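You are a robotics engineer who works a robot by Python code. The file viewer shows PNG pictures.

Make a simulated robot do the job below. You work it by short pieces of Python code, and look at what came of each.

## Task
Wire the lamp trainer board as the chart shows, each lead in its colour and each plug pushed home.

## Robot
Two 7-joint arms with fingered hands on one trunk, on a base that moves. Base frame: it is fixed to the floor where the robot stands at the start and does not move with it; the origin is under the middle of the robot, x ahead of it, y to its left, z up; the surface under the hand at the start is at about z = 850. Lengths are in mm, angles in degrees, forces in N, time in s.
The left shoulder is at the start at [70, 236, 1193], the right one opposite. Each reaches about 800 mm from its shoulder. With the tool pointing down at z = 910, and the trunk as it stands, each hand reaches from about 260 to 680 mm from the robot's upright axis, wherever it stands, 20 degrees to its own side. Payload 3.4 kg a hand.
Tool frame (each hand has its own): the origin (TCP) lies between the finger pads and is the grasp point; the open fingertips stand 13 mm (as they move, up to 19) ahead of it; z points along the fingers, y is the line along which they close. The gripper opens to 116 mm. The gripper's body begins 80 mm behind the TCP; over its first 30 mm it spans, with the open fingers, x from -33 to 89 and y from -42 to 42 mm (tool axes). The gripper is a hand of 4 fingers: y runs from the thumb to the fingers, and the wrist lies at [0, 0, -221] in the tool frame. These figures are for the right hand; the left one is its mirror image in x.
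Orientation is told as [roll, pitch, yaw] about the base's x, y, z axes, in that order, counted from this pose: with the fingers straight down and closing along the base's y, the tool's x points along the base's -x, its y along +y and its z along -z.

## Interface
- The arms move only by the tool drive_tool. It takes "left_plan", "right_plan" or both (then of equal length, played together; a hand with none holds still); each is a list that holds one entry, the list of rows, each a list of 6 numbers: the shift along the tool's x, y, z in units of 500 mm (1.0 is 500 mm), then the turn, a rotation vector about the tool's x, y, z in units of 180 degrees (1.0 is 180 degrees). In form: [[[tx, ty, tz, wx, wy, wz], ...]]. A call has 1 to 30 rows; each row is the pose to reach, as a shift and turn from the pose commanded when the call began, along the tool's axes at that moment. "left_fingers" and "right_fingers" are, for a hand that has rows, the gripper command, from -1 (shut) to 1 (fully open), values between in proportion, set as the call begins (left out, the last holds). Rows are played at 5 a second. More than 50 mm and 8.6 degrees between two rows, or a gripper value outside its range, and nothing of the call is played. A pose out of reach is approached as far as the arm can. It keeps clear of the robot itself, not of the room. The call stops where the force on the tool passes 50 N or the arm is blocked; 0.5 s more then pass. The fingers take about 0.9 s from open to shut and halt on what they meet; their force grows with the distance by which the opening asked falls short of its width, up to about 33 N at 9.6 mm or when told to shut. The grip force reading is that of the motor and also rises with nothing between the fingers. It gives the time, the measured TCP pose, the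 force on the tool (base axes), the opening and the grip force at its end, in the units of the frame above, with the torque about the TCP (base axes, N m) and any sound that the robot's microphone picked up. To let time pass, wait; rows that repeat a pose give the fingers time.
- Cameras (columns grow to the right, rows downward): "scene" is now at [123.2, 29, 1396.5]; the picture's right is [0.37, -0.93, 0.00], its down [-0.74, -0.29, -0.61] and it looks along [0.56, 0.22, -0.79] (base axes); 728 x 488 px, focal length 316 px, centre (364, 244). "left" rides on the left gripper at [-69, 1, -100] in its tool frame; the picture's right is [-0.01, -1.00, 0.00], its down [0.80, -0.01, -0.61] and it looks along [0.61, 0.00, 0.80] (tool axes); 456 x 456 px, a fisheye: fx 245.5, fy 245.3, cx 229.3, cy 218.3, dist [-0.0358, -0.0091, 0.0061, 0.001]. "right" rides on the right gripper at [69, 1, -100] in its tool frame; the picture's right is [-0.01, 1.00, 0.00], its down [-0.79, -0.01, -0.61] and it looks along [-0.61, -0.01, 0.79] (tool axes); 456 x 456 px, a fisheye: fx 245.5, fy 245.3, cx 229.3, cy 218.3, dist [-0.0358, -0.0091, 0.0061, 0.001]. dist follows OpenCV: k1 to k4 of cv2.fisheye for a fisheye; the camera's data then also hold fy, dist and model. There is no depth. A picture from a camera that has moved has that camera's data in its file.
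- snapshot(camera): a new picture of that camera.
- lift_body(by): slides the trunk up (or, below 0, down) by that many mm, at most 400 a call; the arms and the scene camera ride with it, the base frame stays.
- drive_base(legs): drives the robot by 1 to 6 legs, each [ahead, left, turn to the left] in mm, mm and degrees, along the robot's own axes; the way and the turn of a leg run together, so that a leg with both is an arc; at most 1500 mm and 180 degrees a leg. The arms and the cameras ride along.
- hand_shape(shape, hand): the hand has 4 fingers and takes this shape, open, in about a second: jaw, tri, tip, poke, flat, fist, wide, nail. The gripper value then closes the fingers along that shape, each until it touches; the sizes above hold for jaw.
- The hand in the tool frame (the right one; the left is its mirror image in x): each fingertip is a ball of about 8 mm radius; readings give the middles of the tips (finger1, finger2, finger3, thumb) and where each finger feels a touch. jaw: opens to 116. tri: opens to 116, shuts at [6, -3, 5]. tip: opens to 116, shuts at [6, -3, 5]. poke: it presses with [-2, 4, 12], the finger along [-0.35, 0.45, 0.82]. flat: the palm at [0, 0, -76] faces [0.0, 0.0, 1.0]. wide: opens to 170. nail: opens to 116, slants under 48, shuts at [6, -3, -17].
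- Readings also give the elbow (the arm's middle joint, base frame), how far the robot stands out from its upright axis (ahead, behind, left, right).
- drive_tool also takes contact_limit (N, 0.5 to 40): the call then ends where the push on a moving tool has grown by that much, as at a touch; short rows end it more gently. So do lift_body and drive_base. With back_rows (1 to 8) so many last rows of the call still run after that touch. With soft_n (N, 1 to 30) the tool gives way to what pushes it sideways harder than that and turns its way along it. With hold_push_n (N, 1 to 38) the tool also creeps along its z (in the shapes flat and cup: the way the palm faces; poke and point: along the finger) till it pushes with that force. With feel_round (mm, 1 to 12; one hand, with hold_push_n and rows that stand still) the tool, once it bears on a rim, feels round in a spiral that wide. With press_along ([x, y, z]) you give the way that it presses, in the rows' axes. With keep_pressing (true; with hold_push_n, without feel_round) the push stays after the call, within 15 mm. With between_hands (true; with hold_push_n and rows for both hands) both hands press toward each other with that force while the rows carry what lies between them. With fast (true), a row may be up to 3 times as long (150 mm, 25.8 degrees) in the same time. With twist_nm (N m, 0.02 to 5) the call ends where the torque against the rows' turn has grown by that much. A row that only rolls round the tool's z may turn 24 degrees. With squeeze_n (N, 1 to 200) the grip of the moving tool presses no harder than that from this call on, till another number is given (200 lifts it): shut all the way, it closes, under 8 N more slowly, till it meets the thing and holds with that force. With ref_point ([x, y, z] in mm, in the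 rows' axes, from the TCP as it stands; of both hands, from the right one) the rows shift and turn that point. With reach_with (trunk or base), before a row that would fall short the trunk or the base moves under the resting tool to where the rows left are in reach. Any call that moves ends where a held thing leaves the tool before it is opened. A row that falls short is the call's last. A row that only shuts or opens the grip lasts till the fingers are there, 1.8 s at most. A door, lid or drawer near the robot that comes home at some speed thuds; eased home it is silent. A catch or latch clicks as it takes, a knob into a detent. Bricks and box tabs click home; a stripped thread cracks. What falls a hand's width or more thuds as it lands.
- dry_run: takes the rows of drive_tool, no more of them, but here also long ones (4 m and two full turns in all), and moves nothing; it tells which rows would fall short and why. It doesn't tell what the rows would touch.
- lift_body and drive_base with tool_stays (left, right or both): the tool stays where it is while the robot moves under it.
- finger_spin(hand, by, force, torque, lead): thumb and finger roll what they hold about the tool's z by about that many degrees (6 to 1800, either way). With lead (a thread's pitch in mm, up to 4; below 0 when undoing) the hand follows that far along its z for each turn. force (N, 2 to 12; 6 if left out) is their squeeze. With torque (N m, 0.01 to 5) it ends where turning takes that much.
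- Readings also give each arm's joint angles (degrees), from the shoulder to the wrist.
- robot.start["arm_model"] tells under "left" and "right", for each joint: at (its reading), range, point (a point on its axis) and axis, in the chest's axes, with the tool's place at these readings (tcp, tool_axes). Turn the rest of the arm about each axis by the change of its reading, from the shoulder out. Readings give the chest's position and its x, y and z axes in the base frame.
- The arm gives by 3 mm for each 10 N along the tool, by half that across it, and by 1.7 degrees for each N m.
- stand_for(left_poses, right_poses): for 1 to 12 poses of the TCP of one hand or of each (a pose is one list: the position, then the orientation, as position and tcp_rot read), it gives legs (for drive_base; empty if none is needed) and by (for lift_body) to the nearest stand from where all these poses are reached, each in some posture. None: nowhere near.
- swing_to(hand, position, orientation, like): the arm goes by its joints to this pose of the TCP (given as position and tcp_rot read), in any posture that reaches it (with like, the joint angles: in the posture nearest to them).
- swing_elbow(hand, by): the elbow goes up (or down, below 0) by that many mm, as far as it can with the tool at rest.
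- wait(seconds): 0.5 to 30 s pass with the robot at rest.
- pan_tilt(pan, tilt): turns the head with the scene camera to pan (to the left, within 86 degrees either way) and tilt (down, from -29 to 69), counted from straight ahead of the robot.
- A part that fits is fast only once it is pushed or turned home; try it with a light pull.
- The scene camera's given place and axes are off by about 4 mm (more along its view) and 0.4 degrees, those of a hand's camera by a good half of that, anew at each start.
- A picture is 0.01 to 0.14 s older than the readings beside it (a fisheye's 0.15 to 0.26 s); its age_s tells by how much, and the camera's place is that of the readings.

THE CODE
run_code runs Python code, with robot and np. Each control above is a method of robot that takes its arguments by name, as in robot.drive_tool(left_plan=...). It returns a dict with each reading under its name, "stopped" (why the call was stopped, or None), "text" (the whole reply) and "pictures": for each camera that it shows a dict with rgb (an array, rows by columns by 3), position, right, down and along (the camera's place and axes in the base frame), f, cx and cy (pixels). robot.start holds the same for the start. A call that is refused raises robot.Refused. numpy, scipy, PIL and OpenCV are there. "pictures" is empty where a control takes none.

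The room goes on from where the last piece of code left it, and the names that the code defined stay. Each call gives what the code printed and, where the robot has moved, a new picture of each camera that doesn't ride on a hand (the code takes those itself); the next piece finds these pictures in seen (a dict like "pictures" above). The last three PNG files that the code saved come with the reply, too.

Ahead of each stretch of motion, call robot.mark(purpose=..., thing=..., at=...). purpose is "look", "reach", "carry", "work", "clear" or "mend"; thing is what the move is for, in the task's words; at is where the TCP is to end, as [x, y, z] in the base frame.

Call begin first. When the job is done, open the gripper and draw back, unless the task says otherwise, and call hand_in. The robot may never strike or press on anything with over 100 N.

Request:
begin()

```text
The code runs in /workdir/runs/start0.
clock: 0.0
left_position: [333.2, 290.0, 1162.5]
left_tcp_rot: [0.0, 0.1, 0.0]
left_wrist_force: [0.4, -0.6, -0.1]
left_ft_torque: [0.02, 0.03, 0.0]
left_gripper_width: 116.0
left_grasp_force: 0.1
left_shape: jaw
left_fingertips: [[-18.5, 66.2, 4.6], [18.8, 66.5, 5.2], [19.0, -65.4, 5.4], [-19.6, -65.8, 5.3]]
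left_joint angles: [3.5, 119.7, 24.9, 122.9, -49.8, 94.8, -49.5]
left_elbow: [88.2, 470.7, 1339.1]
right_position: [408.3, -52.0, 1158.6]
right_tcp_rot: [0.0, 0.1, -0.1]
right_wrist_force: [0.4, -0.2, -0.1]
right_ft_torque: [-0.03, -0.01, 0.02]
right_gripper_width: 115.8
right_grasp_force: 0.1
right_shape: jaw
right_fingertips: [[18.7, 65.8, 4.8], [-19.3, 66.5, 4.8], [-18.8, -66.0, 4.9], [18.6, -65.4, 4.9]]
right_joint angles: [98.9, 22.4, -66.5, 97.3, 102.6, -115.2, -10.5]
right_elbow: [328.6, -315.9, 1248.1]
trunk travel left (down, up): [-700.0, 240.0]
robot x, y, heading: [-2.7, 0.9, 0.3]
stands out: [450.0, 263.0, 546.0, 384.0]
chest position: [2.8, 0.5, 1192.2]
chest axes: [[1.0, 0.0, -0.0022], [0.0, 1.0, -0.0009], [0.0022, 0.0009, 1.0]]
head pan, tilt: [21.6, 52.5]
at 0 s; pictures: scene
```

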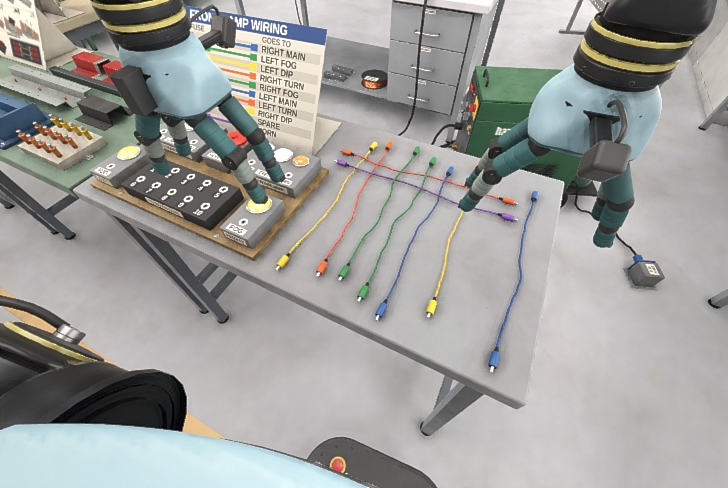

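```python
from PIL import Image
import cv2, json, os
print(os.getcwd())
print(robot.start.keys())
for k,v in robot.start.items():
    if k not in('pictures','text'): print(k, v)
def save(p,name,scale=1,box=None):
    im=Image.fromarray(p['rgb'])
    if box: im=im.crop(box)
    if scale!=1: im=im.resize((int(im.width*scale),int(im.height*scale)),Image.LANCZOS)
    im.save(name)
r=robot.snapshot(camera='left'); print(r.keys()); pl=r['pictures']['left']
r=robot.snapshot(camera='right'); pr=r['pictures']['right']
print({k:v for k,v in pl.items() if k!='rgb'})
ps=robot.start['pictures']['scene']
print({k:v for k,v in ps.items() if k!='rgb'})
save(pl,'l.png',2); save(pr,'r.png',2); save(ps,'s.png',2)
```

```text
/workdir/runs/start0
dict_keys(['stopped', 'text', 'clock', 'left_position', 'left_tcp_rot', 'left_wrist_force', 'left_ft_torque', 'left_gripper_width', 'left_grasp_force', 'left_shape', 'left_fingertips', 'left_joint angles', 'left_elbow', 'right_position', 'right_tcp_rot', 'right_wrist_force', 'right_ft_torque', 'right_gripper_width', 'right_grasp_force', 'right_shape', 'right_fingertips', 'right_joint angles', 'right_elbow', 'trunk travel left (down, up)', 'robot x, y, heading', 'stands out', 'chest position', 'chest axes', 'head pan, tilt', 'pictures', 'arm_model'])
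stopped None
clock 0.0
left_position [333.2, 290.0, 1162.5]
left_tcp_rot [0.0, 0.1, 0.0]
left_wrist_force [0.4, -0.6, -0.1]
left_ft_torque [0.02, 0.03, 0.0]
left_gripper_width 116.0
left_grasp_force 0.1
left_shape jaw
left_fingertips [[-18.5, 66.2, 4.6], [18.8, 66.5, 5.2], [19.0, -65.4, 5.4], [-19.6, -65.8, 5.3]]
left_joint angles [3.5, 119.7, 24.9, 122.9, -49.8, 94.8, -49.5]
left_elbow [88.2, 470.7, 1339.1]
right_position [408.3, -52.0, 1158.6]
right_tcp_rot [0.0, 0.1, -0.1]
right_wrist_force [0.4, -0.2, -0.1]
right_ft_torque [-0.03, -0.01, 0.02]
right_gripper_width 115.8
right_grasp_force 0.1
right_shape jaw
right_fingertips [[18.7, 65.8, 4.8], [-19.3, 66.5, 4.8], [-18.8, -66.0, 4.9], [18.6, -65.4, 4.9]]
right_joint angles [98.9, 22.4, -66.5, 97.3, 102.6, -115.2, -10.5]
right_elbow [328.6, -315.9, 1248.1]
trunk travel left (down, up) [-700.0, 240.0]
robot x, y, heading [-2.7, 0.9, 0.3]
stands out [450.0, 263.0, 546.0, 384.0]
chest position [2.8, 0.5, 1192.2]
chest axes [[1.0, 0.0, -0.0022], [0.0, 1.0, -0.0009], [0.0022, 0.0009, 1.0]]
head pan, tilt [21.6, 52.5]
arm_model {'left': {'at': [3.48, 119.68, 24.92, 122.93, -49.82, 94.77, -49.48], 'range': [[-66.0, 170.0], [-23.0, 147.0], [-147.0, 147.0], [2.0, 144.0], [-164.0, 164.0], [-115.0, 115.0], [-172.0, 172.0]], 'point': [[67.4, 168.1, 0.4], [67.4, 235.0, 0.5], [64.8, 306.3, 41.1], [84.1, 466.5, 147.9], [170.7, 421.3, 174.7], [327.0, 287.6, 192.3], [327.2, 287.7, 137.3]], 'axis': [[0.0, -1.0, -0.0009], [0.998, -0.0001, 0.063], [0.0312, -0.8683, -0.495], [0.4701, 0.4498, -0.7594], [-0.7573, 0.6475, -0.0853], [0.6497, 0.7602, 0.0029], [-0.0035, -0.0008, 1.0]], 'slides': [False, False, False, False, False, False, False], 'tcp': [327.7, 287.8, -29.1], 'tool_axes': [[-1.0, 0.0, -0.0035], [0.0, 1.0, 0.0008], [0.0035, 0.0008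, -1.0]]}, 'right': {'at': [98.87, 22.36, -66.51, 97.28, 102.62, -115.19, -10.54], 'range': [[-66.0, 170.0], [-23.0, 147.0], [-147.0, 147.0], [2.0, 144.0], [-164.0, 164.0], [-115.0, 115.0], [-172.0, 172.0]], 'point': [[67.4, -170.3, 0.1], [67.4, -237.2, 0.0], [142.3, -268.4, 11.9], [325.3, -317.0, 52.3], [368.2, -238.3, 99.6], [402.2, -54.8, 187.7], [402.3, -54.8, 132.7]], 'axis': [[0.0, -1.0, -0.0009], [0.1563, 0.0009, -0.9877], [0.9134, -0.3806, 0.1442], [-0.2932, -0.3694, 0.8818], [0.1643, 0.8892, 0.4271], [0.9831, -0.1828, 0.0025], [0.0027, 0.0011, -1.0]], 'slides': [False, False, False, False, False, False, False], 'tcp': [402.8, -54.6, -33.7], 'tool_axes': [[-1.0, 0.0, -0.0027], [0.0, 1.0, 0.0011], [0.0027, 0.0011, -1.0]]}}
dict_keys(['stopped', 'text', 'taken', 'pictures'])
{'position': array([ 402. ,  291.3, 1263.7]), 'right': array([ 9.8e-03, -1.0e+00, -7.0e-04]), 'down': array([-0.7943, -0.0082,  0.6075]), 'along': array([-0.6075, -0.0054, -0.7943]), 'f': 245.5, 'cx': 229.3, 'cy': 218.3, 'fy': 245.3, 'dist': array([-0.0358, -0.0091,  0.0061,  0.001 ]), 'model': 'fisheye', 'age_s': 0.207}
{'position': array([ 123.2,   29. , 1396.5]), 'right': array([ 0.3677, -0.9299,  0.    ]), 'down': array([-0.7388, -0.2921, -0.6074]), 'along': array([ 0.5648,  0.2233, -0.7944]), 'f': 316.4, 'cx': 364.0, 'cy': 244.0, 'age_s': 0.042}
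at 0 s; pictures: l.png, r.png, s.png
```

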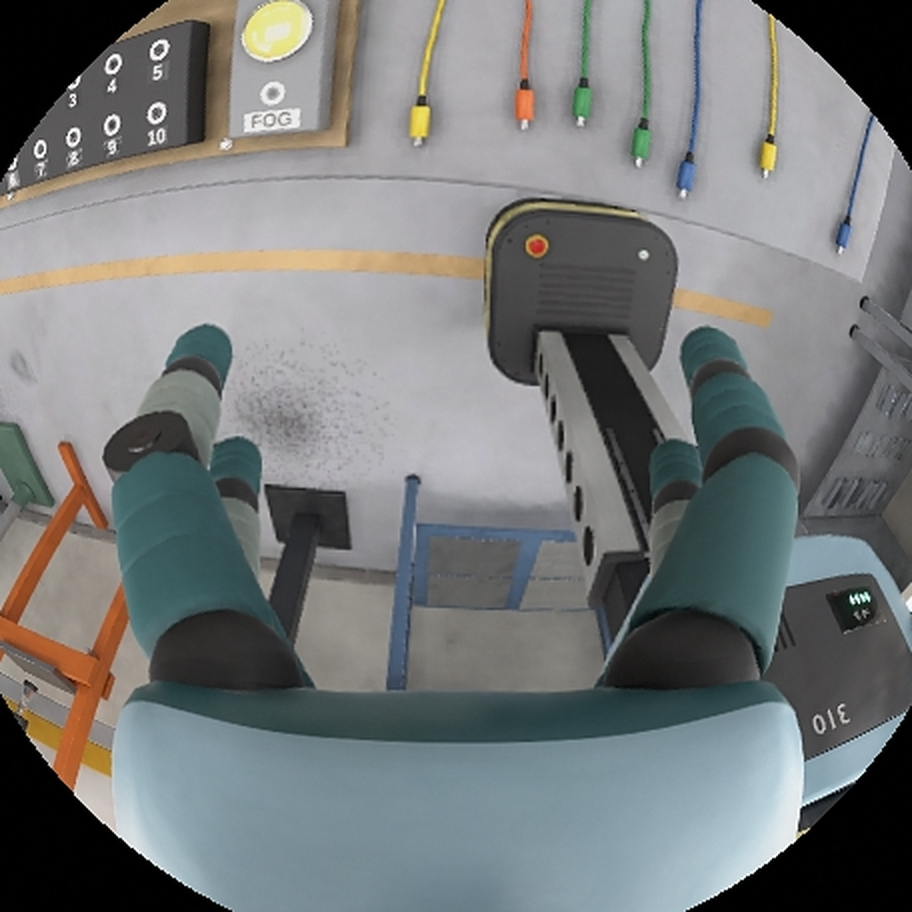

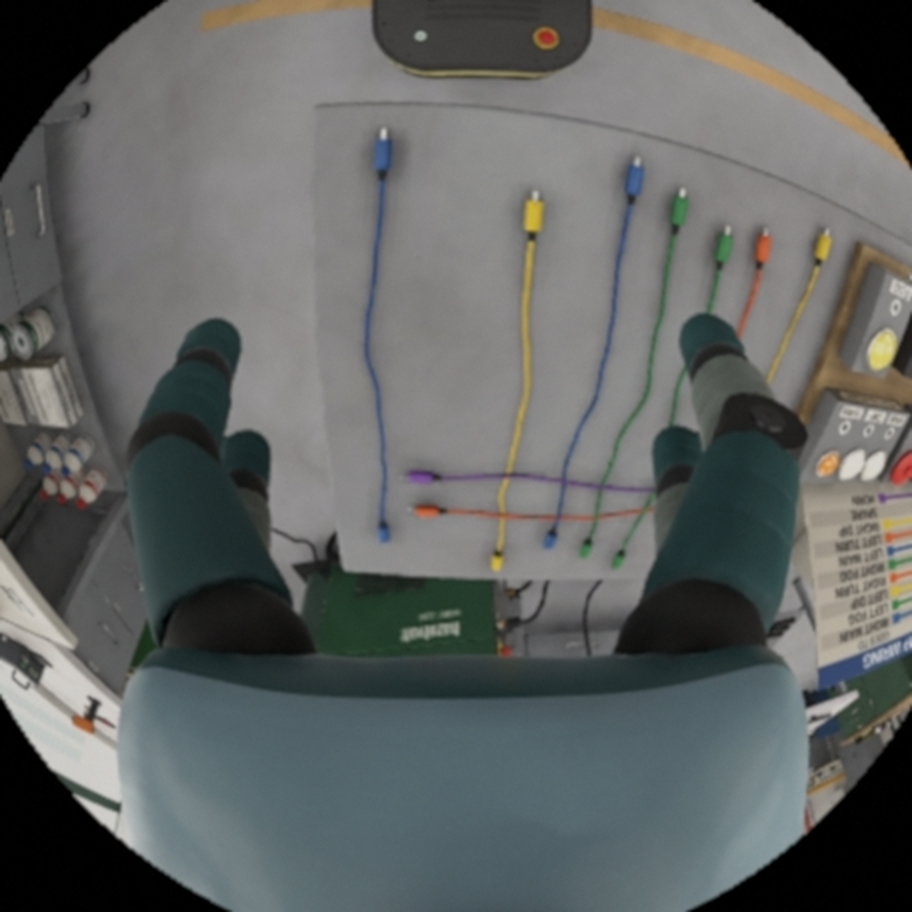

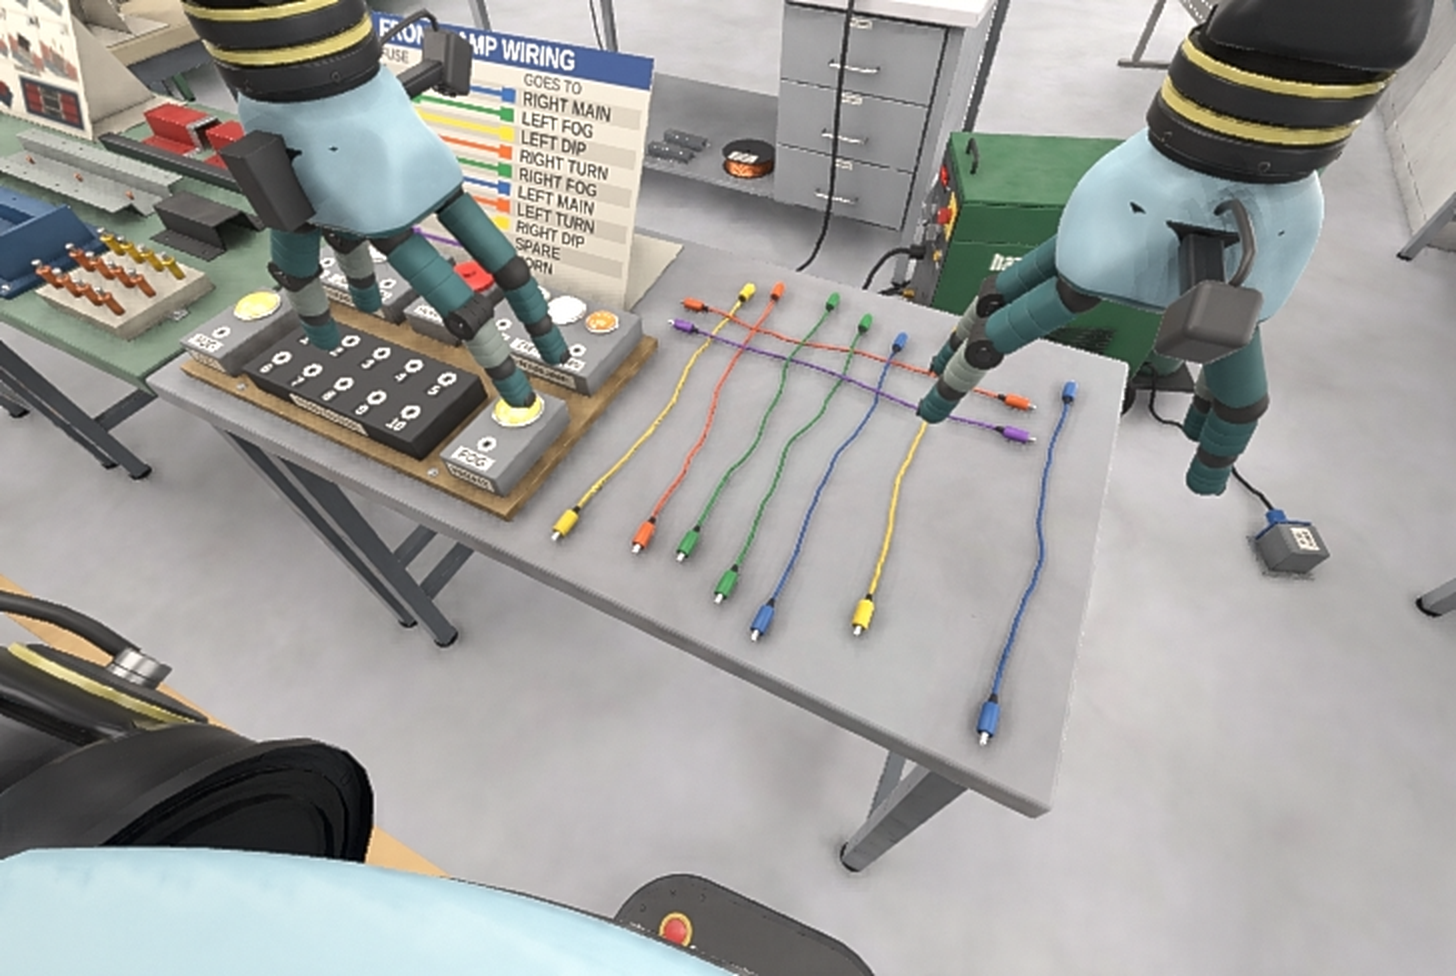

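```python
from scipy.spatial.transform import Rotation as Rot
np.set_printoptions(precision=1,suppress=True,linewidth=160)
def ray(p,u,v):
    if p.get('model')=='fisheye':
        K=np.array([[p['f'],0,p['cx']],[0,p['fy'],p['cy']],[0,0,1.]])
        x=(u-p['cx'])/p['f']; y=(v-p['cy'])/p['fy']
        td=np.hypot(x,y); k=p['dist']; t=td
        for _ in range(20):
            f=t*(1+k[0]*t**2+k[1]*t**4+k[2]*t**6+k[3]*t**8)-td
            df=1+3*k[0]*t**2+5*k[1]*t**4+7*k[2]*t**6+9*k[3]*t**8
            t-=f/df
        s=np.sin(t)/td if td>1e-9 else 1
        d=x*s*p['right']+y*s*p['down']+np.cos(t)*p['along']
    else:
        d=(u-p['cx'])/p['f']*p['right']+(v-p['cy'])/p['f']*p['down']+p['along']
    return d/np.linalg.norm(d)
def onz(p,u,v,z):
    d=ray(p,u,v); o=p['position']; return o+d*(z-o[2])/d[2]
def proj(p,X):
    X=np.atleast_2d(np.asarray(X,float))-p['position']
    x=X@p['right']; y=X@p['down']; z=X@p['along']
    if p.get('model')=='fisheye':
        r=np.hypot(x,y); t=np.arctan2(r,z); k=p['dist']
        td=t*(1+k[0]*t**2+k[1]*t**4+k[2]*t**6+k[3]*t**8)
        s=td/np.maximum(r,1e-9)
        return np.stack([p['cx']+p['f']*x*s,p['cy']+p['fy']*y*s],1)
    return np.stack([p['cx']+p['f']*x/z,p['cy']+p['f']*y/z],1)
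def tri(obs):
    A=np.zeros((3,3));b=np.zeros(3)
    for p,u,v in obs:
        d=ray(p,u,v);M=np.eye(3)-np.outer(d,d);A+=M;b+=M@p['position']
    X=np.linalg.solve(A,b)
    return X,[float(np.linalg.norm(np.cross(X-p['position'],ray(p,u,v)))) for p,u,v in obs]
def ortho(p,x0,x1,y0,y1,z,res=0.5):
    # top view: up = +x, left = +y
    xs=np.arange(x1,x0,-res); ys=np.arange(y1,y0,-res)
    Y,X=np.meshgrid(ys,xs)
    uv=proj(p,np.stack([X.ravel(),Y.ravel(),np.full(X.size,z)],1)).astype(np.float32)
    return cv2.remap(p['rgb'],uv[:,0].reshape(X.shape),uv[:,1].reshape(X.shape),cv2.INTER_CUBIC)
S=[(566,524),(644,535),(688,543),(727,582),(763,619),(863,614),(988,719)]
L=[(420,122),(525,105),(582,103),(641,144),(686,177),(768,156),(844,236)]
R=[(823,246),(763,248),(725,246),(680,209),(634,179),(534,214),(382,155)]
for s,l,r_ in zip(S,L,R):
    print(tri([(ps,s[0]/2,s[1]/2),(pl,l[0]/2,l[1]/2),(pr,r_[0]/2,r_[1]/2)]))
for s in [(1048,812),(1128,365),(150,385),(680,240),(509,517),(657,338),(182,365)]:
    print(s,onz(ps,s[0]/2,s[1]/2,850))
Image.fromarray(ortho(ps,200,900,-200,850,857,0.8)).save('o1.png')
Image.fromarray(ortho(pr,200,900,-200,850,857,0.8)).save('o2.png')
save(ps,'s.png',4,(70,0,350,280))
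```

```text
(array([404.1, 321.5, 851. ]), [0.9867085790227333, 2.4157466954607547, 1.6530987375256412])
(array([421.1, 238.8, 852.6]), [0.9697645122629049, 2.129771084187086, 1.901013464646303])
(array([427.3, 192.6, 854.2]), [1.3798542699273841, 1.4564561805019531, 1.187009019999249])
(array([398.9, 139.3, 855.7]), [1.926390758141986, 2.177499075237741, 1.488304086016488])
(array([376.7,  93.7, 854.6]), [1.2806380374703, 2.287808110262504, 2.0255063470874415])
(array([416.3,   8.7, 855.2]), [0.6947783031362155, 0.5316198717684698, 0.7519925991195936])
(array([ 361.5, -113.1,  856.2]), [1.3185996763300192, 1.6299907546531796, 2.5290072436595037])
(1048, 812) [ 307.3 -167.   850. ]
(1128, 365) [ 883.4 -219.6  850. ]
(150, 385) [397.6 909.2 850. ]
(680, 240) [935.  430.1 850. ]
(509, 517) [391.5 382.4 850. ]
(657, 338) [710.2 362.5 850. ]
(182, 365) [439.3 903.6 850. ]
at 0 s; pictures: o1.png, o2.png, s.png
```

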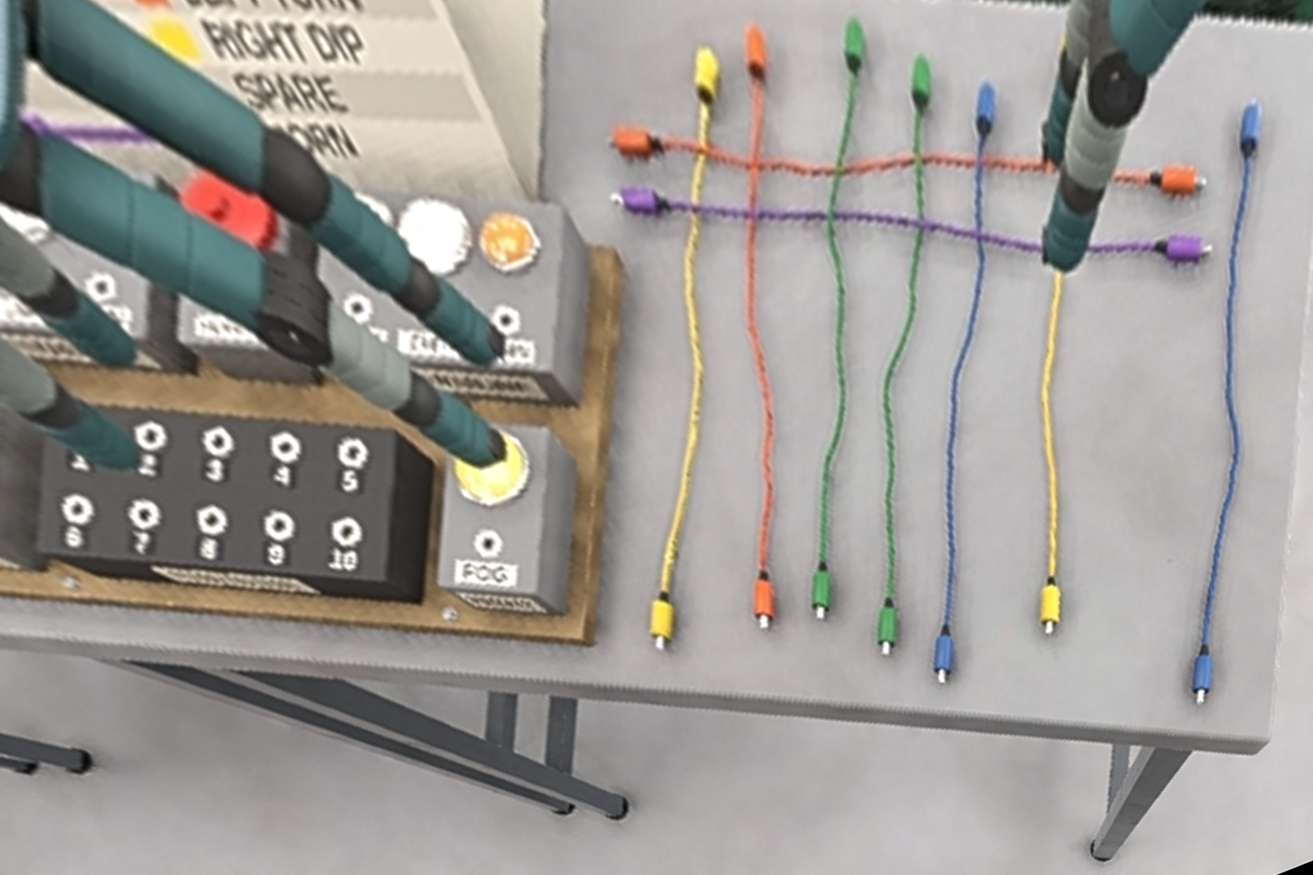

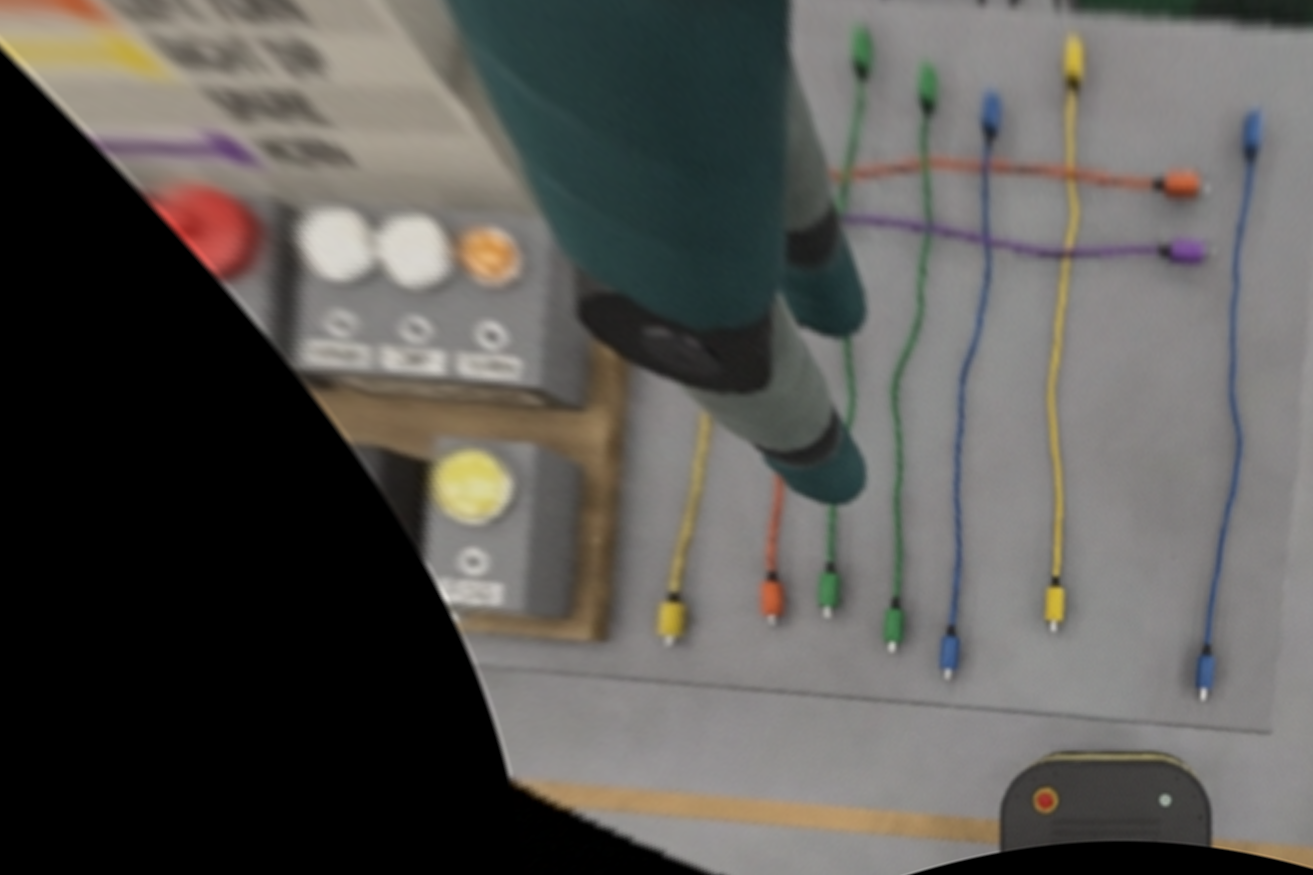

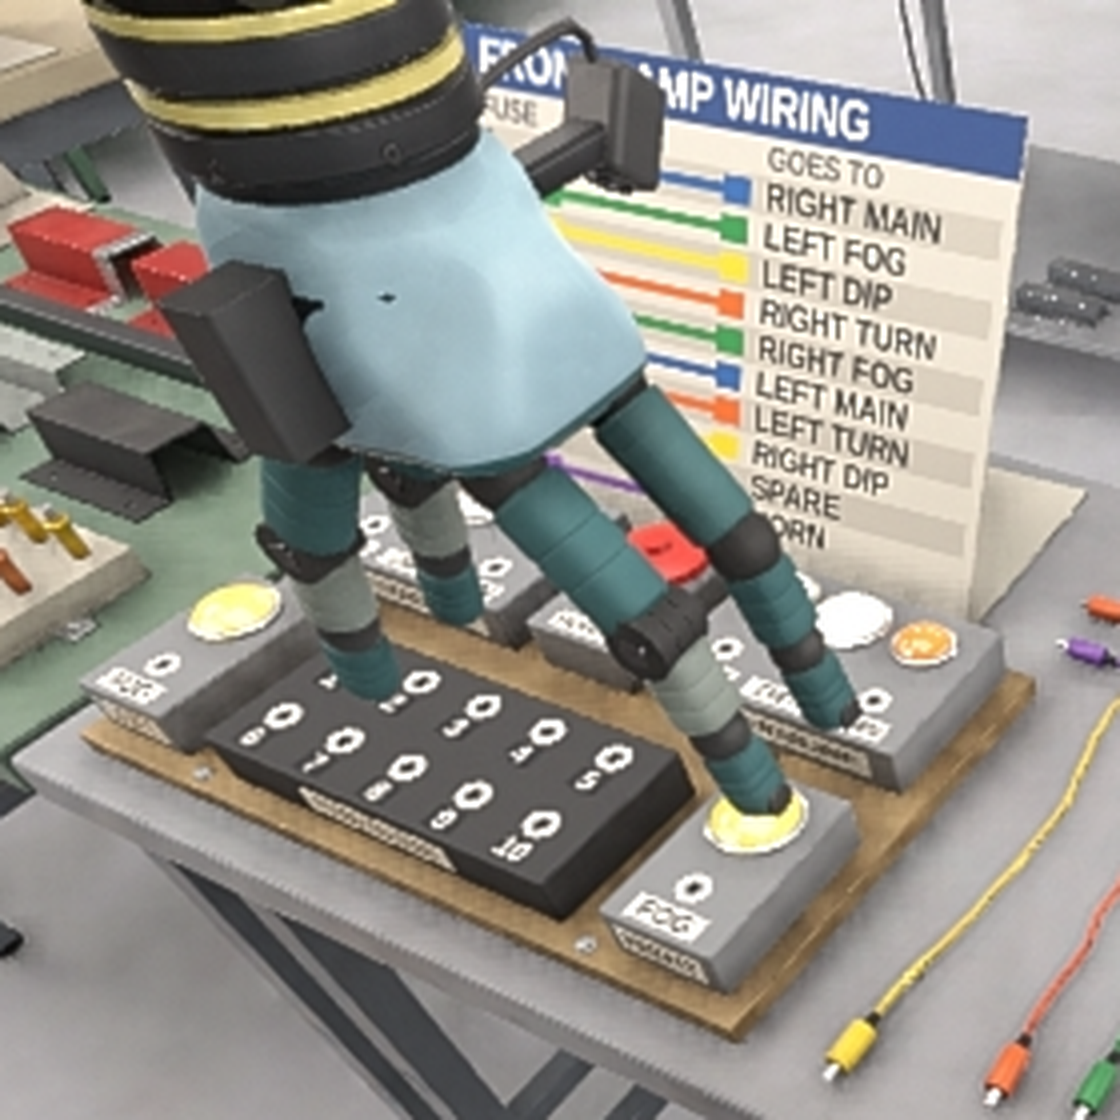

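```python
robot.mark(purpose="reach", thing="lead plug", at=[333,290,1162])
r=robot.hand_shape(shape='tip',hand='left'); print(r['text'])
p=robot.snapshot(camera='left')['pictures']['left']; save(p,'l.png',2)
p=robot.snapshot(camera='scene')['pictures']['scene']; save(p,'s.png',4,(70,0,350,280))
save(ps,'s2.png',7,(325,130,530,240))
```

```text
clock: 0.9
left_position: [333.5, 290.0, 1162.2]
left_tcp_rot: [0.0, 0.1, 0.0]
left_wrist_force: [0.2, 0.4, 0.0]
left_ft_torque: [0.01, -0.03, 0.0]
left_gripper_width: 116.0
left_grasp_force: 0.0
left_shape: tip
left_fingertips: [[-18.5, 66.2, 4.6], [18.8, 66.5, 5.2], [19.0, -65.4, 5.4], [-19.6, -65.8, 5.3]]
left_joint angles: [3.4, 119.7, 24.9, 122.9, -49.8, 94.7, -49.5]
left_elbow: [88.2, 470.7, 1339.1]
right_position: [408.5, -51.8, 1158.8]
right_tcp_rot: [-0.1, 0.2, -0.1]
right_wrist_force: [0.2, 0.1, -0.5]
right_ft_torque: [-0.01, 0.02, -0.01]
right_gripper_width: 115.8
right_grasp_force: 0.1
right_shape: jaw
right_fingertips: [[18.7, 65.8, 4.8], [-19.3, 66.5, 4.8], [-18.8, -66.0, 4.9], [18.6, -65.4, 4.9]]
right_joint angles: [98.9, 22.3, -66.5, 97.1, 102.6, -115.3, -10.6]
right_elbow: [325.9, -312.3, 1245.5]
trunk travel left (down, up): [-700.0, 240.0]
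robot x, y, heading: [-2.7, 0.9, 0.3]
stands out: [450.0, 263.0, 546.0, 383.0]
chest position: [2.9, 0.5, 1192.2]
chest axes: [[1.0, 0.0, -0.0023], [0.0, 1.0, -0.0009], [0.0023, 0.0009, 1.0]]
head pan, tilt: [21.6, 52.5]
at 1 s; pictures: scene, l.png, s.png, s2.png
```

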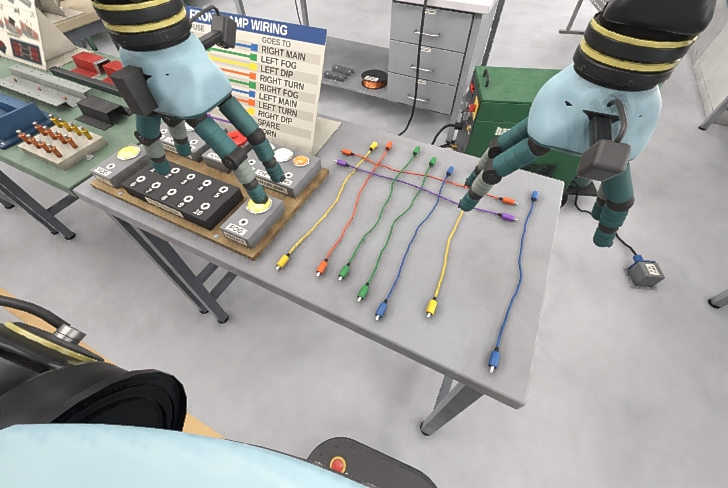

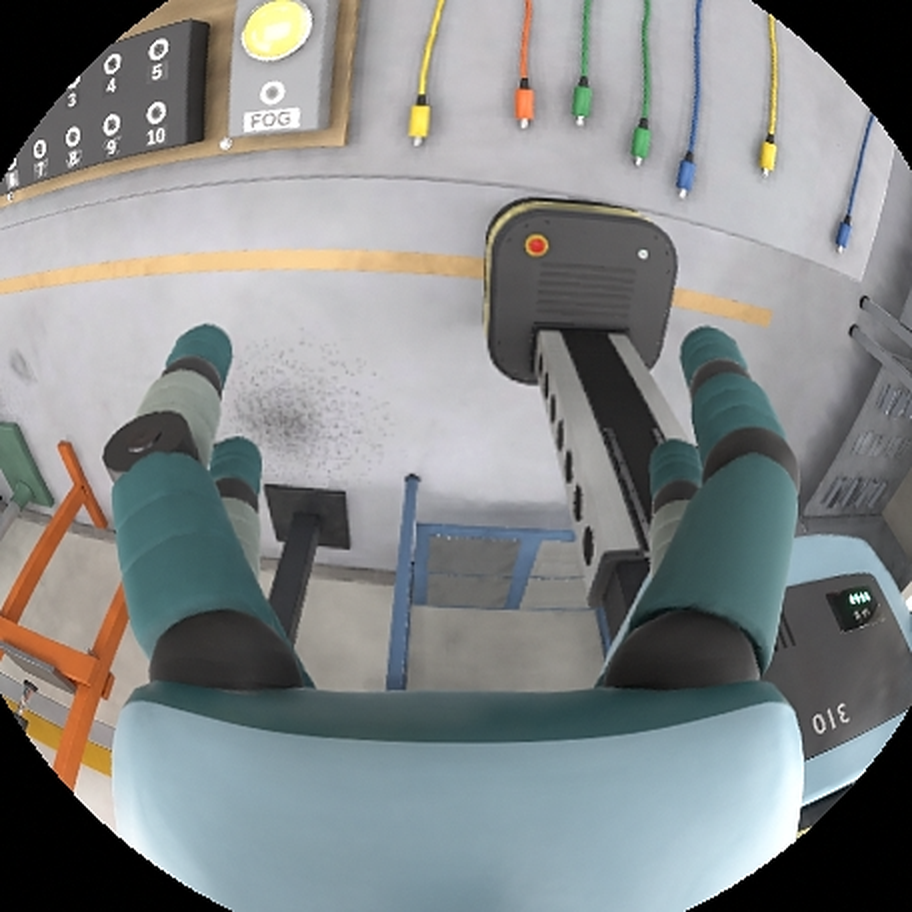

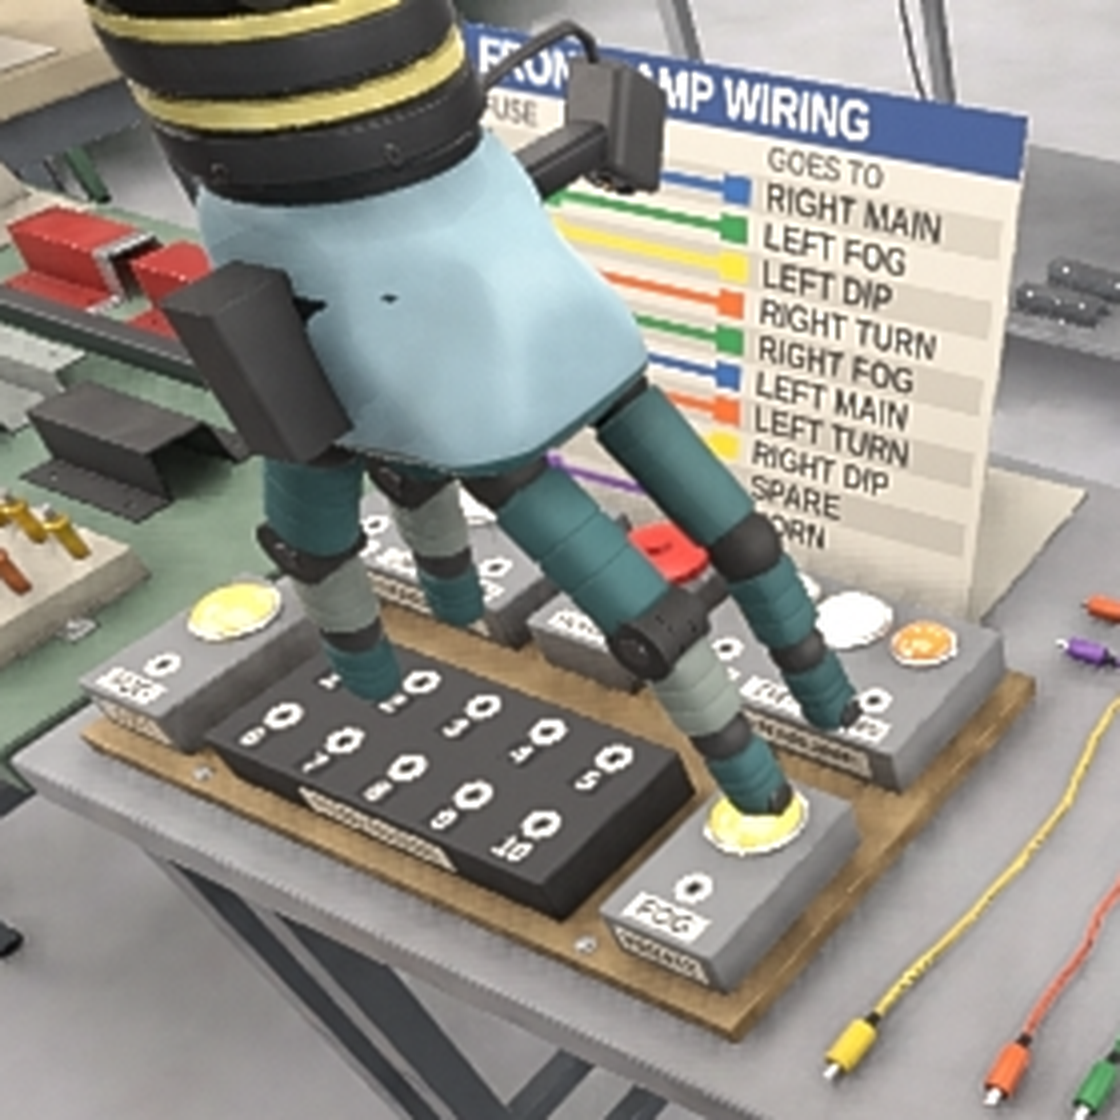

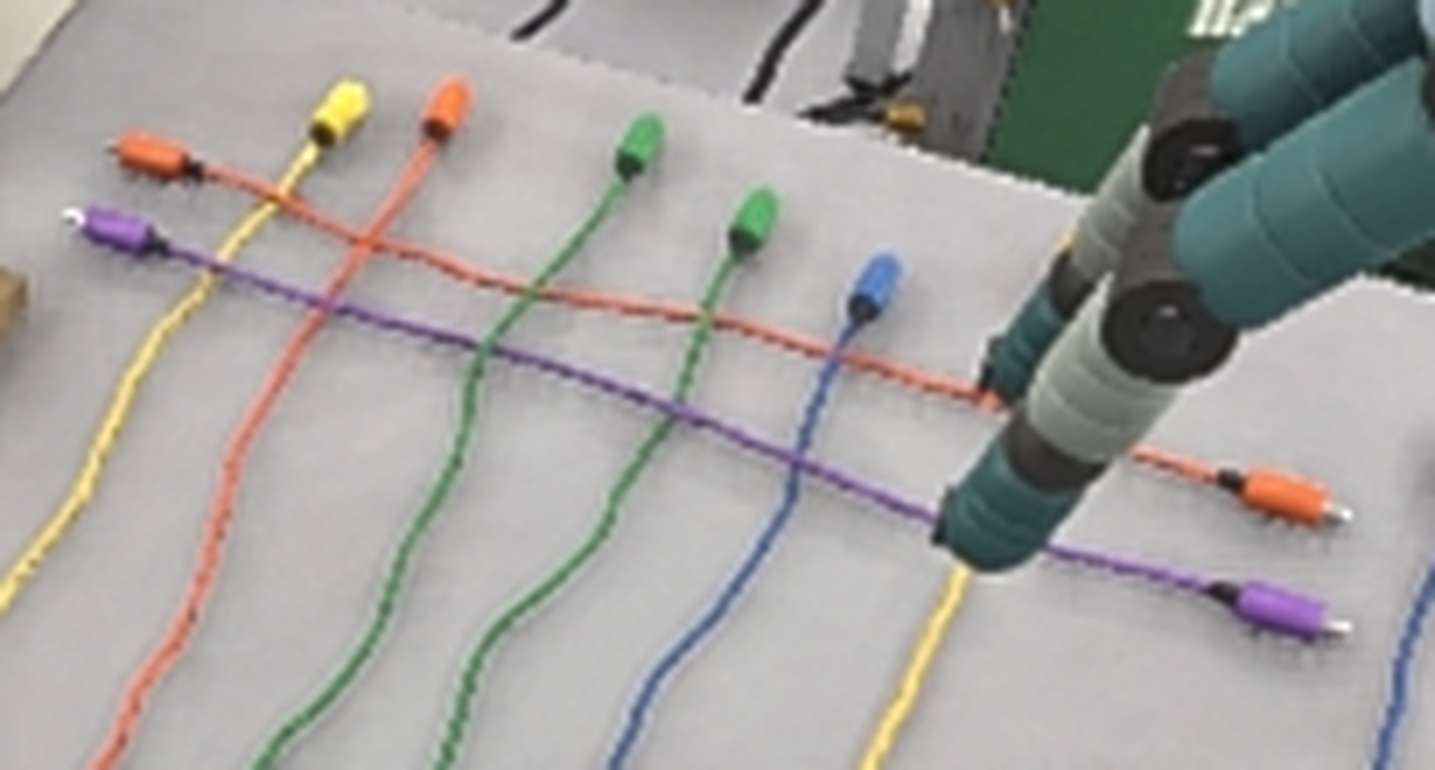

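```python
def s4(u,v): return (70+u/4-0.375,v/4-0.375)
for n,s,l in [('5',(614,758),(159,50)),('4',(547,732),(113,64)),('10',(541,824),(156,113)),('9',(473,795),(112,125)),('8',(407,767),(73,137)),('7',(344,741),(40,149)),('fogR',(693,887),(272,93))]:
    print(n,tri([(ps,*s4(*s)),(pl,l[0]/2-.25,l[1]/2-.25)]))
for n,s in [('2',(421,682)),('3',(483,706)),('6',(283,716)),('fogL',(162,664)),('Rturn',(875,699)),('Rmain',(727,648)),('L?',(495,567)),('L??',(373,525))]:
    print(n,onz(ps,*s4(*s),900))
print('chart',tri([(ps,*s4(970,615)),(pr,803/2,492/2)]), tri([(ps,*s4(1028,117)),(pr,825/2,690/2)]))
AM=robot.start['arm_model']
def fk(hand,q):
    m=AM[hand]; R=np.eye(3); t=np.zeros(3); pts=[];axs=[]
    for i in range(7):
        a=np.array(m['axis'][i]);a=a/np.linalg.norm(a); p0=np.array(m['point'][i])
        pts.append(R@p0+t); axs.append(R@a)
        Ri=Rot.from_rotvec(a*np.radians(q[i]-m['at'][i])).as_matrix()
        t=R@(p0-Ri@p0)+t; R=R@Ri
    return R@np.array(m['tcp'])+t, R@np.array(m['tool_axes']).T, np.array(pts), np.array(axs)
for h in ('left','right'):
    print(fk(h,[0,0,0,0,0,0,0]))
```

```text
5 (array([504.9, 527.2, 899. ]), [1.3878182599167797, 1.387818259916779])
4 (array([509.5, 577.9, 898.4]), [1.3322106977351553, 1.3322106977353285])
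10 (array([447.4, 532.8, 898.4]), [1.520117174891426, 1.5201171748913571])
9 (array([450.7, 580.8, 900.3]), [1.5353702937915077, 1.5353702937915792])
8 (array([455. , 630.8, 900.6]), [1.6831188720302688, 1.6831188720303145])
7 (array([458.9, 679.9, 900.8]), [1.814478130832004, 1.8144781308320397])
fogR (array([438.6, 427.6, 899. ]), [1.033016318161616, 1.0330163181617245])
2 [516.9 673.7 900. ]
3 [513.1 624.3 900. ]
6 [462.8 727.4 900. ]
fogL [472.3 832.3 900. ]
Rturn [603.7 412.1 900. ]
Rmain [611.9 520.9 900. ]
L? [627.  710.1 900. ]
L?? [635.2 819.3 900. ]
chart (array([734. , 420.5, 869. ]), [1.288570805904065, 1.2885708059041534]) (array([ 848.4,  406.3, 1125. ]), [1.2211097356004383, 1.221109735600455])
(array([  69.1,  235.8, -797.9]), array([[ 0.,  1.,  0.],
       [ 1., -0.,  0.],
       [ 0.,  0., -1.]]), array([[  67.4,  168.1,    0.4],
       [  67.4,  235. ,    0.5],
       [  67.5,  235. ,  -81.6],
       [  96.6,  235.2, -272.9],
       [  68.1,  235.3, -370.1],
       [  68.6,  235.5, -576.5],
       [  68.7,  235.5, -631.5]]), array([[ 0., -1., -0.],
       [ 1., -0.,  0.],
       [-0., -0.,  1.],
       [-0., -1., -0.],
       [-0., -0.,  1.],
       [-0., -1., -0.],
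       [-0., -0.,  1.]]))
(array([  69.1, -236.6, -798.4]), array([[ 0.,  1.,  0.],
       [ 1., -0.,  0.],
       [ 0.,  0., -1.]]), array([[  67.4, -170.3,    0.1],
       [  67.4, -237.2,    0. ],
       [  67.6, -237.1,  -82. ],
       [  96.6, -236.9, -273.4],
       [  68.2, -236.9, -370.7],
       [  68.6, -236.8, -577. ],
       [  68.7, -236.7, -632. ]]), array([[ 0., -1., -0.],
       [-1.,  0., -0.],
       [ 0.,  0., -1.],
       [-0., -1., -0.],
       [ 0.,  0., -1.],
       [-0., -1., -0.],
       [ 0.,  0., -1.]]))
at 1 s; pictures: none, as the robot has not moved
```

```python
print('button',tri([(ps,675/2,930/2),(pl,538/2,245/2),(pr,545/2,38/2)]))
print('front',onz(pr,240,39,230),onz(pl,290,101,230),onz(pl,243,145,230),onz(pl,339,145,230))
for s in [(445,640),(408,622),(850,862),(140,472)]: print('foot',onz(ps,s[0]/2,s[1]/2,0))
from scipy.optimize import least_squares
def Rtool(hand,pinyaw,a):
    """tool frame with camera side toward horizontal heading `pinyaw` (deg), fingers tilted by a from straight down toward that heading"""
    h=np.array([np.cos(np.radians(pinyaw)),np.sin(np.radians(pinyaw)),0]); dn=np.array([0,0,-1.])
    c,s=np.cos(np.radians(a)),np.sin(np.radians(a))
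    z=c*dn+s*h; cam=c*h-s*dn
    x=cam if hand=='right' else -cam
    return np.stack([x,np.cross(z,x),z],1)
R0=np.diag([-1.,1,-1])
def rpy2R(rpy): return Rot.from_euler('xyz',rpy,degrees=True).as_matrix()@R0
def R2rpy(R): return Rot.from_matrix(R@R0.T).as_euler('xyz',degrees=True)
def Rz(d): return Rot.from_euler('z',d,degrees=True).as_matrix()
def ik(hand,P,R,stand,q0,w=0.02):
    Rb=Rz(stand[2]); o=np.array([stand[0]+5.5,stand[1],stand[3]])
    Pc=Rb.T@(np.array(P)-o); Rc=Rb.T@R
    rg=np.array(AM[hand]['range']); q0=np.clip(q0,rg[:,0]+.1,rg[:,1]-.1)
    def f(q):
        p,r,_,_=fk(hand,q)
        return np.r_[p-Pc,200*Rot.from_matrix(r@Rc.T).as_rotvec(),w*(q-q0)]
    s=least_squares(f,q0,bounds=(rg[:,0],rg[:,1]))
    return s.x,np.linalg.norm(s.fun[:6]),np.min(np.minimum(s.x-rg[:,0],rg[:,1]-s.x)),Rb@fk(hand,s.x)[2][3]+o
qL=np.array(r['left_joint angles']); qR=np.array(r['right_joint angles'])
st=(130,330,-5,1192)
for nm,h,P,R in [('far','left',(840,290,860),Rtool('left',-5,58)),('near','right',(404,321,860),Rtool('right',175,58)),
   ('insL','left',(620,700,920),Rtool('left',90,-32)),('insL45','left',(620,700,920),Rtool('left',135,-32)),('insR','right',(510,570,920),Rtool('right',180,-32)),('insR','right',(510,570,920),Rtool('right',-90,-32))]:
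    s_=st if nm[:3]!='ins' else (130,600,-5,1192)
    print(nm,ik(h,P,R,s_,qL if h=='left' else qR))
```

```text
button (array([139. , 119.1, 238.6]), [2.5547964769261102, 3.9961394727620103, 4.22008782114058])
front [240.3 -11.4 230. ] [238.3  34.  230. ] [ 22.  227.5 230. ] [  54.5 -231.4  230. ]
foot [454.2 874.1   0. ]
foot [459.7 984.7   0. ]
foot [ 364.2 -126.7    0. ]
foot [ 556.7 1991.4    0. ]
far (array([ -66. ,  147. ,   39.9,  102.8, -157.5,   26.4,   26.2]), np.float64(173.1126574597577), np.float64(2.842170943040401e-14), array([ 461.3,  671.4, 1270.4]))
near (array([  56.2,    6.2,  -83. ,   68.2,  109.7, -107.3,  -23.4]), np.float64(0.009906772189777896), np.float64(7.719937319645325), array([ 411.7,   66.8, 1042.4]))
insL (array([-53.7, 145.6,  23.5, 102.7, -13.8,  31.6,   5.3]), np.float64(0.013381836858969038), np.float64(1.410462788137636), array([ 437.3,  955.1, 1309.3]))
insL45 (array([ -66. ,  125.7,   46.4,  122.6, -111.9,   34.8,  127.7]), np.float64(0.08389878965388191), np.float64(6.821210263296962e-13), array([ 409.8, 1022.7, 1246.7]))
insR (array([ 79.8,  19.6, -99.9, 126.8,  43.3, -93.2,  14.1]), np.float64(0.016945969275407792), np.float64(17.17965816883654), array([ 437.4,  270.2, 1140.2]))
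insR (array([  65. ,   41.4,  -79.4,  116.9,   83.4,  -63.2, -114.5]), np.float64(0.02358643801301851), np.float64(27.112696865708358), array([ 372.3,  180.7, 1102.5]))
at 1 s; pictures: none, as the robot has not moved
```

```python
import time
_AX={h:[np.array(a)/np.linalg.norm(a) for a in AM[h]['axis']] for h in AM}
_PT={h:np.array(AM[h]['point']) for h in AM}
def _rod(a,t):
    K=np.array([[0,-a[2],a[1]],[a[2],0,-a[0]],[-a[1],a[0],0]])
    return np.eye(3)+np.sin(t)*K+(1-np.cos(t))*K@K
def fk(hand,q):
    m=AM[hand]; R=np.eye(3); t=np.zeros(3); pts=[];axs=[]
    for i in range(7):
        a=_AX[hand][i]; p0=_PT[hand][i]
        pts.append(R@p0+t); axs.append(R@a)
        Ri=_rod(a,np.radians(q[i]-m['at'][i]))
        t=R@(p0-Ri@p0)+t; R=R@Ri
    return R@np.array(m['tcp'])+t, R@np.array(m['tool_axes']).T, np.array(pts), np.array(axs)
def ik(hand,P,R,stand,q0,n=60,center=0.0):
    Rb=Rz(stand[2]); o=np.array([stand[0]+5.5,stand[1],stand[3]])
    Pc=Rb.T@(np.array(P)-o); Rc=Rb.T@R
    rg=np.array(AM[hand]['range']); q=np.clip(np.array(q0,float),rg[:,0]+.1,rg[:,1]-.1)
    mid=rg.mean(1); hw=(rg[:,1]-rg[:,0])/2
    for it in range(n):
        p,r_,pts,axs=fk(hand,q)
        e=np.r_[Pc-p,200*Rot.from_matrix(Rc@r_.T).as_rotvec()]
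        J=np.vstack([np.cross(axs,p-pts).T,200*axs.T])
        err=np.linalg.norm(e)
        if err<0.05 and (center==0 or it>n-5): break
        if err>80: e*=80/err
        W=np.ones(7)
        for _ in range(2):
            Jw=J*W; Ji=Jw.T@np.linalg.inv(Jw@Jw.T+25*np.eye(6)); dq=W*(Ji@e)
            if center and it<n-6:
                g=-center*((q-mid)/hw)**5
                dq+=W*(g-Ji@(Jw@g))
            qn=q+np.degrees(dq); bad=(qn<rg[:,0])|(qn>rg[:,1])
            if not bad.any(): break
            W[bad]=0
        q=np.clip(qn,rg[:,0],rg[:,1])
    return q,err,np.min(np.minimum(q-rg[:,0],rg[:,1]-q)),Rb@fk(hand,q)[2][3]+o
rng=np.random.default_rng(0)
def ikall(hand,P,R,stand,N=24):
    rg=np.array(AM[hand]['range']); out=[]
    for i in range(N):
        s=ik(hand,P,R,stand,rng.uniform(rg[:,0],rg[:,1]),n=70,center=0.15)
        if s[1]<1 and not any(np.abs(s[0]-o[0]).max()<35 for o in out): out.append(s)
    return sorted(out,key=lambda s:-s[2])
def show(nm,sols,k=4):
    print(nm,len(sols))
    for s in sols[:k]: print('   ',np.round(s[0]),'m',round(s[2]),'elbow',np.round(s[3]))
t=time.time()
st=(150,300,-5,1192)
for h in ('left','right'):
    show('far '+h,ikall(h,(840,290,860),Rtool(h,-5,58),st))
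    show('near '+h,ikall(h,(404,321,860),Rtool(h,175,58),st))
st=(150,600,-5,1192)
for y in (0,45,90,135,180):
    show('insL %d'%y,ikall('left',(620,700,920),Rtool('left',y,-32),st),3)
for y in (180,-135,-90):
    show('insR %d'%y,ikall('right',(510,570,920),Rtool('right',y,-32),st),3)
print(time.time()-t)
```

```text
far left 4
    [ 31.  -5. -31.  67. -23. -48. 133.] m 18 elbow [401. 478. 973.]
    [  84.    7. -126.   67.   24.  -48. -159.] m 13 elbow [ 514.  516. 1150.]
    [ 28. -12. -21.  67. 151.  45. -56.] m 11 elbow [385. 451. 970.]
    [  82.    9. -121.   67. -159.   49.   17.] m 5 elbow [ 513.  524. 1139.]
near left 1
    [  80.   16. -116.   84.  -44.   87.  146.] m 26 elbow [ 510.  555. 1132.]
far right 4
    [  77.  -12. -121.   43. -149.   48.   11.] m 11 elbow [ 460.  116. 1117.]
    [ 43. -17. -41.  43. -31. -47. 151.] m 6 elbow [ 401.  140. 1021.]
    [  76.  -11. -119.   43.   29.  -48. -170.] m 2 elbow [ 460.  115. 1115.]
    [ 40. -21. -30.  43. 140.  45. -34.] m 2 elbow [ 391.  155. 1018.]
near right 2
    [  77.   -1. -115.   69.  -40.   88.  149.] m 22 elbow [ 467.   65. 1119.]
    [  61.    3.  -92.   69.  117. -100.  -22.] m 15 elbow [ 442.   51. 1058.]
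insL 0 2
    [  89.   24. -106.   65.  -61.   98.  -46.] m 17 elbow [ 511.  890. 1182.]
    [  86.   24. -100.   65.  114. -101.  135.] m 14 elbow [ 509.  893. 1170.]
insL 45 2
    [ 75.  43. -84.  83. -68.  86.  -3.] m 29 elbow [ 469.  976. 1141.]
    [  91.   42. -107.   83.  126.  -76.  172.] m 0 elbow [ 478.  972. 1188.]
insL 90 5
    [ 43.  53. -48. 108. -93.  75.  46.] m 36 elbow [ 397. 1023. 1074.]
    [ 77.  61. -90. 108. -77.  57.  45.] m 36 elbow [ 417. 1039. 1158.]
    [  41.   53.  -46.  108.   86.  -76. -134.] m 36 elbow [ 396. 1021. 1069.]
insL 135 4
    [  68.   65.  -84.  127. -120.   56.  118.] m 17 elbow [ 396. 1051. 1143.]
    [ 68.  65. -83. 127.  60. -56. -63.] m 17 elbow [ 396. 1051. 1142.]
    [-52. 134.  30. 127.  62. -25. -37.] m 13 elbow [ 432.  998. 1297.]
insL 180 7
    [ 34.  39. -51. 129.  24. -99. -25.] m 15 elbow [ 397.  970. 1014.]
    [ 70.  49. -88. 129.  40. -86.  -3.] m 15 elbow [ 448.  999. 1126.]
    [  43.   44.  -61.  129. -151.   96.  162.] m 10 elbow [ 415.  985. 1046.]
insR 180 4
    [  99.   13. -113.  130.   53.  -82.   29.] m 14 elbow [ 469.  299. 1225.]
    [  -8.  -10.  -50.  130.  -34. -103.  -65.] m 12 elbow [192. 429. 927.]
    [-17. -18. -48. 130. 138.  96. 106.] m 5 elbow [155. 469. 945.]
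insR -135 2
    [  54.   40.  -78.  136. -138.   76.  131.] m 8 elbow [ 377.  189. 1063.]
    [ 39.  35. -64. 136.  37. -84. -59.] m 8 elbow [ 348.  208. 1014.]
insR -90 3
    [ 62.  43. -78. 121. -99.  64.  68.] m 23 elbow [ 384.  175. 1096.]
    [  54.   41.  -69.  121.   77.  -70. -113.] m 23 elbow [ 374.  182. 1069.]
    [ 114.   31. -132.  121.  -68.   26.   62.] m 15 elbow [ 421.  214. 1276.]
6.31724739074707
at 1 s; pictures: none, as the robot has not moved
```

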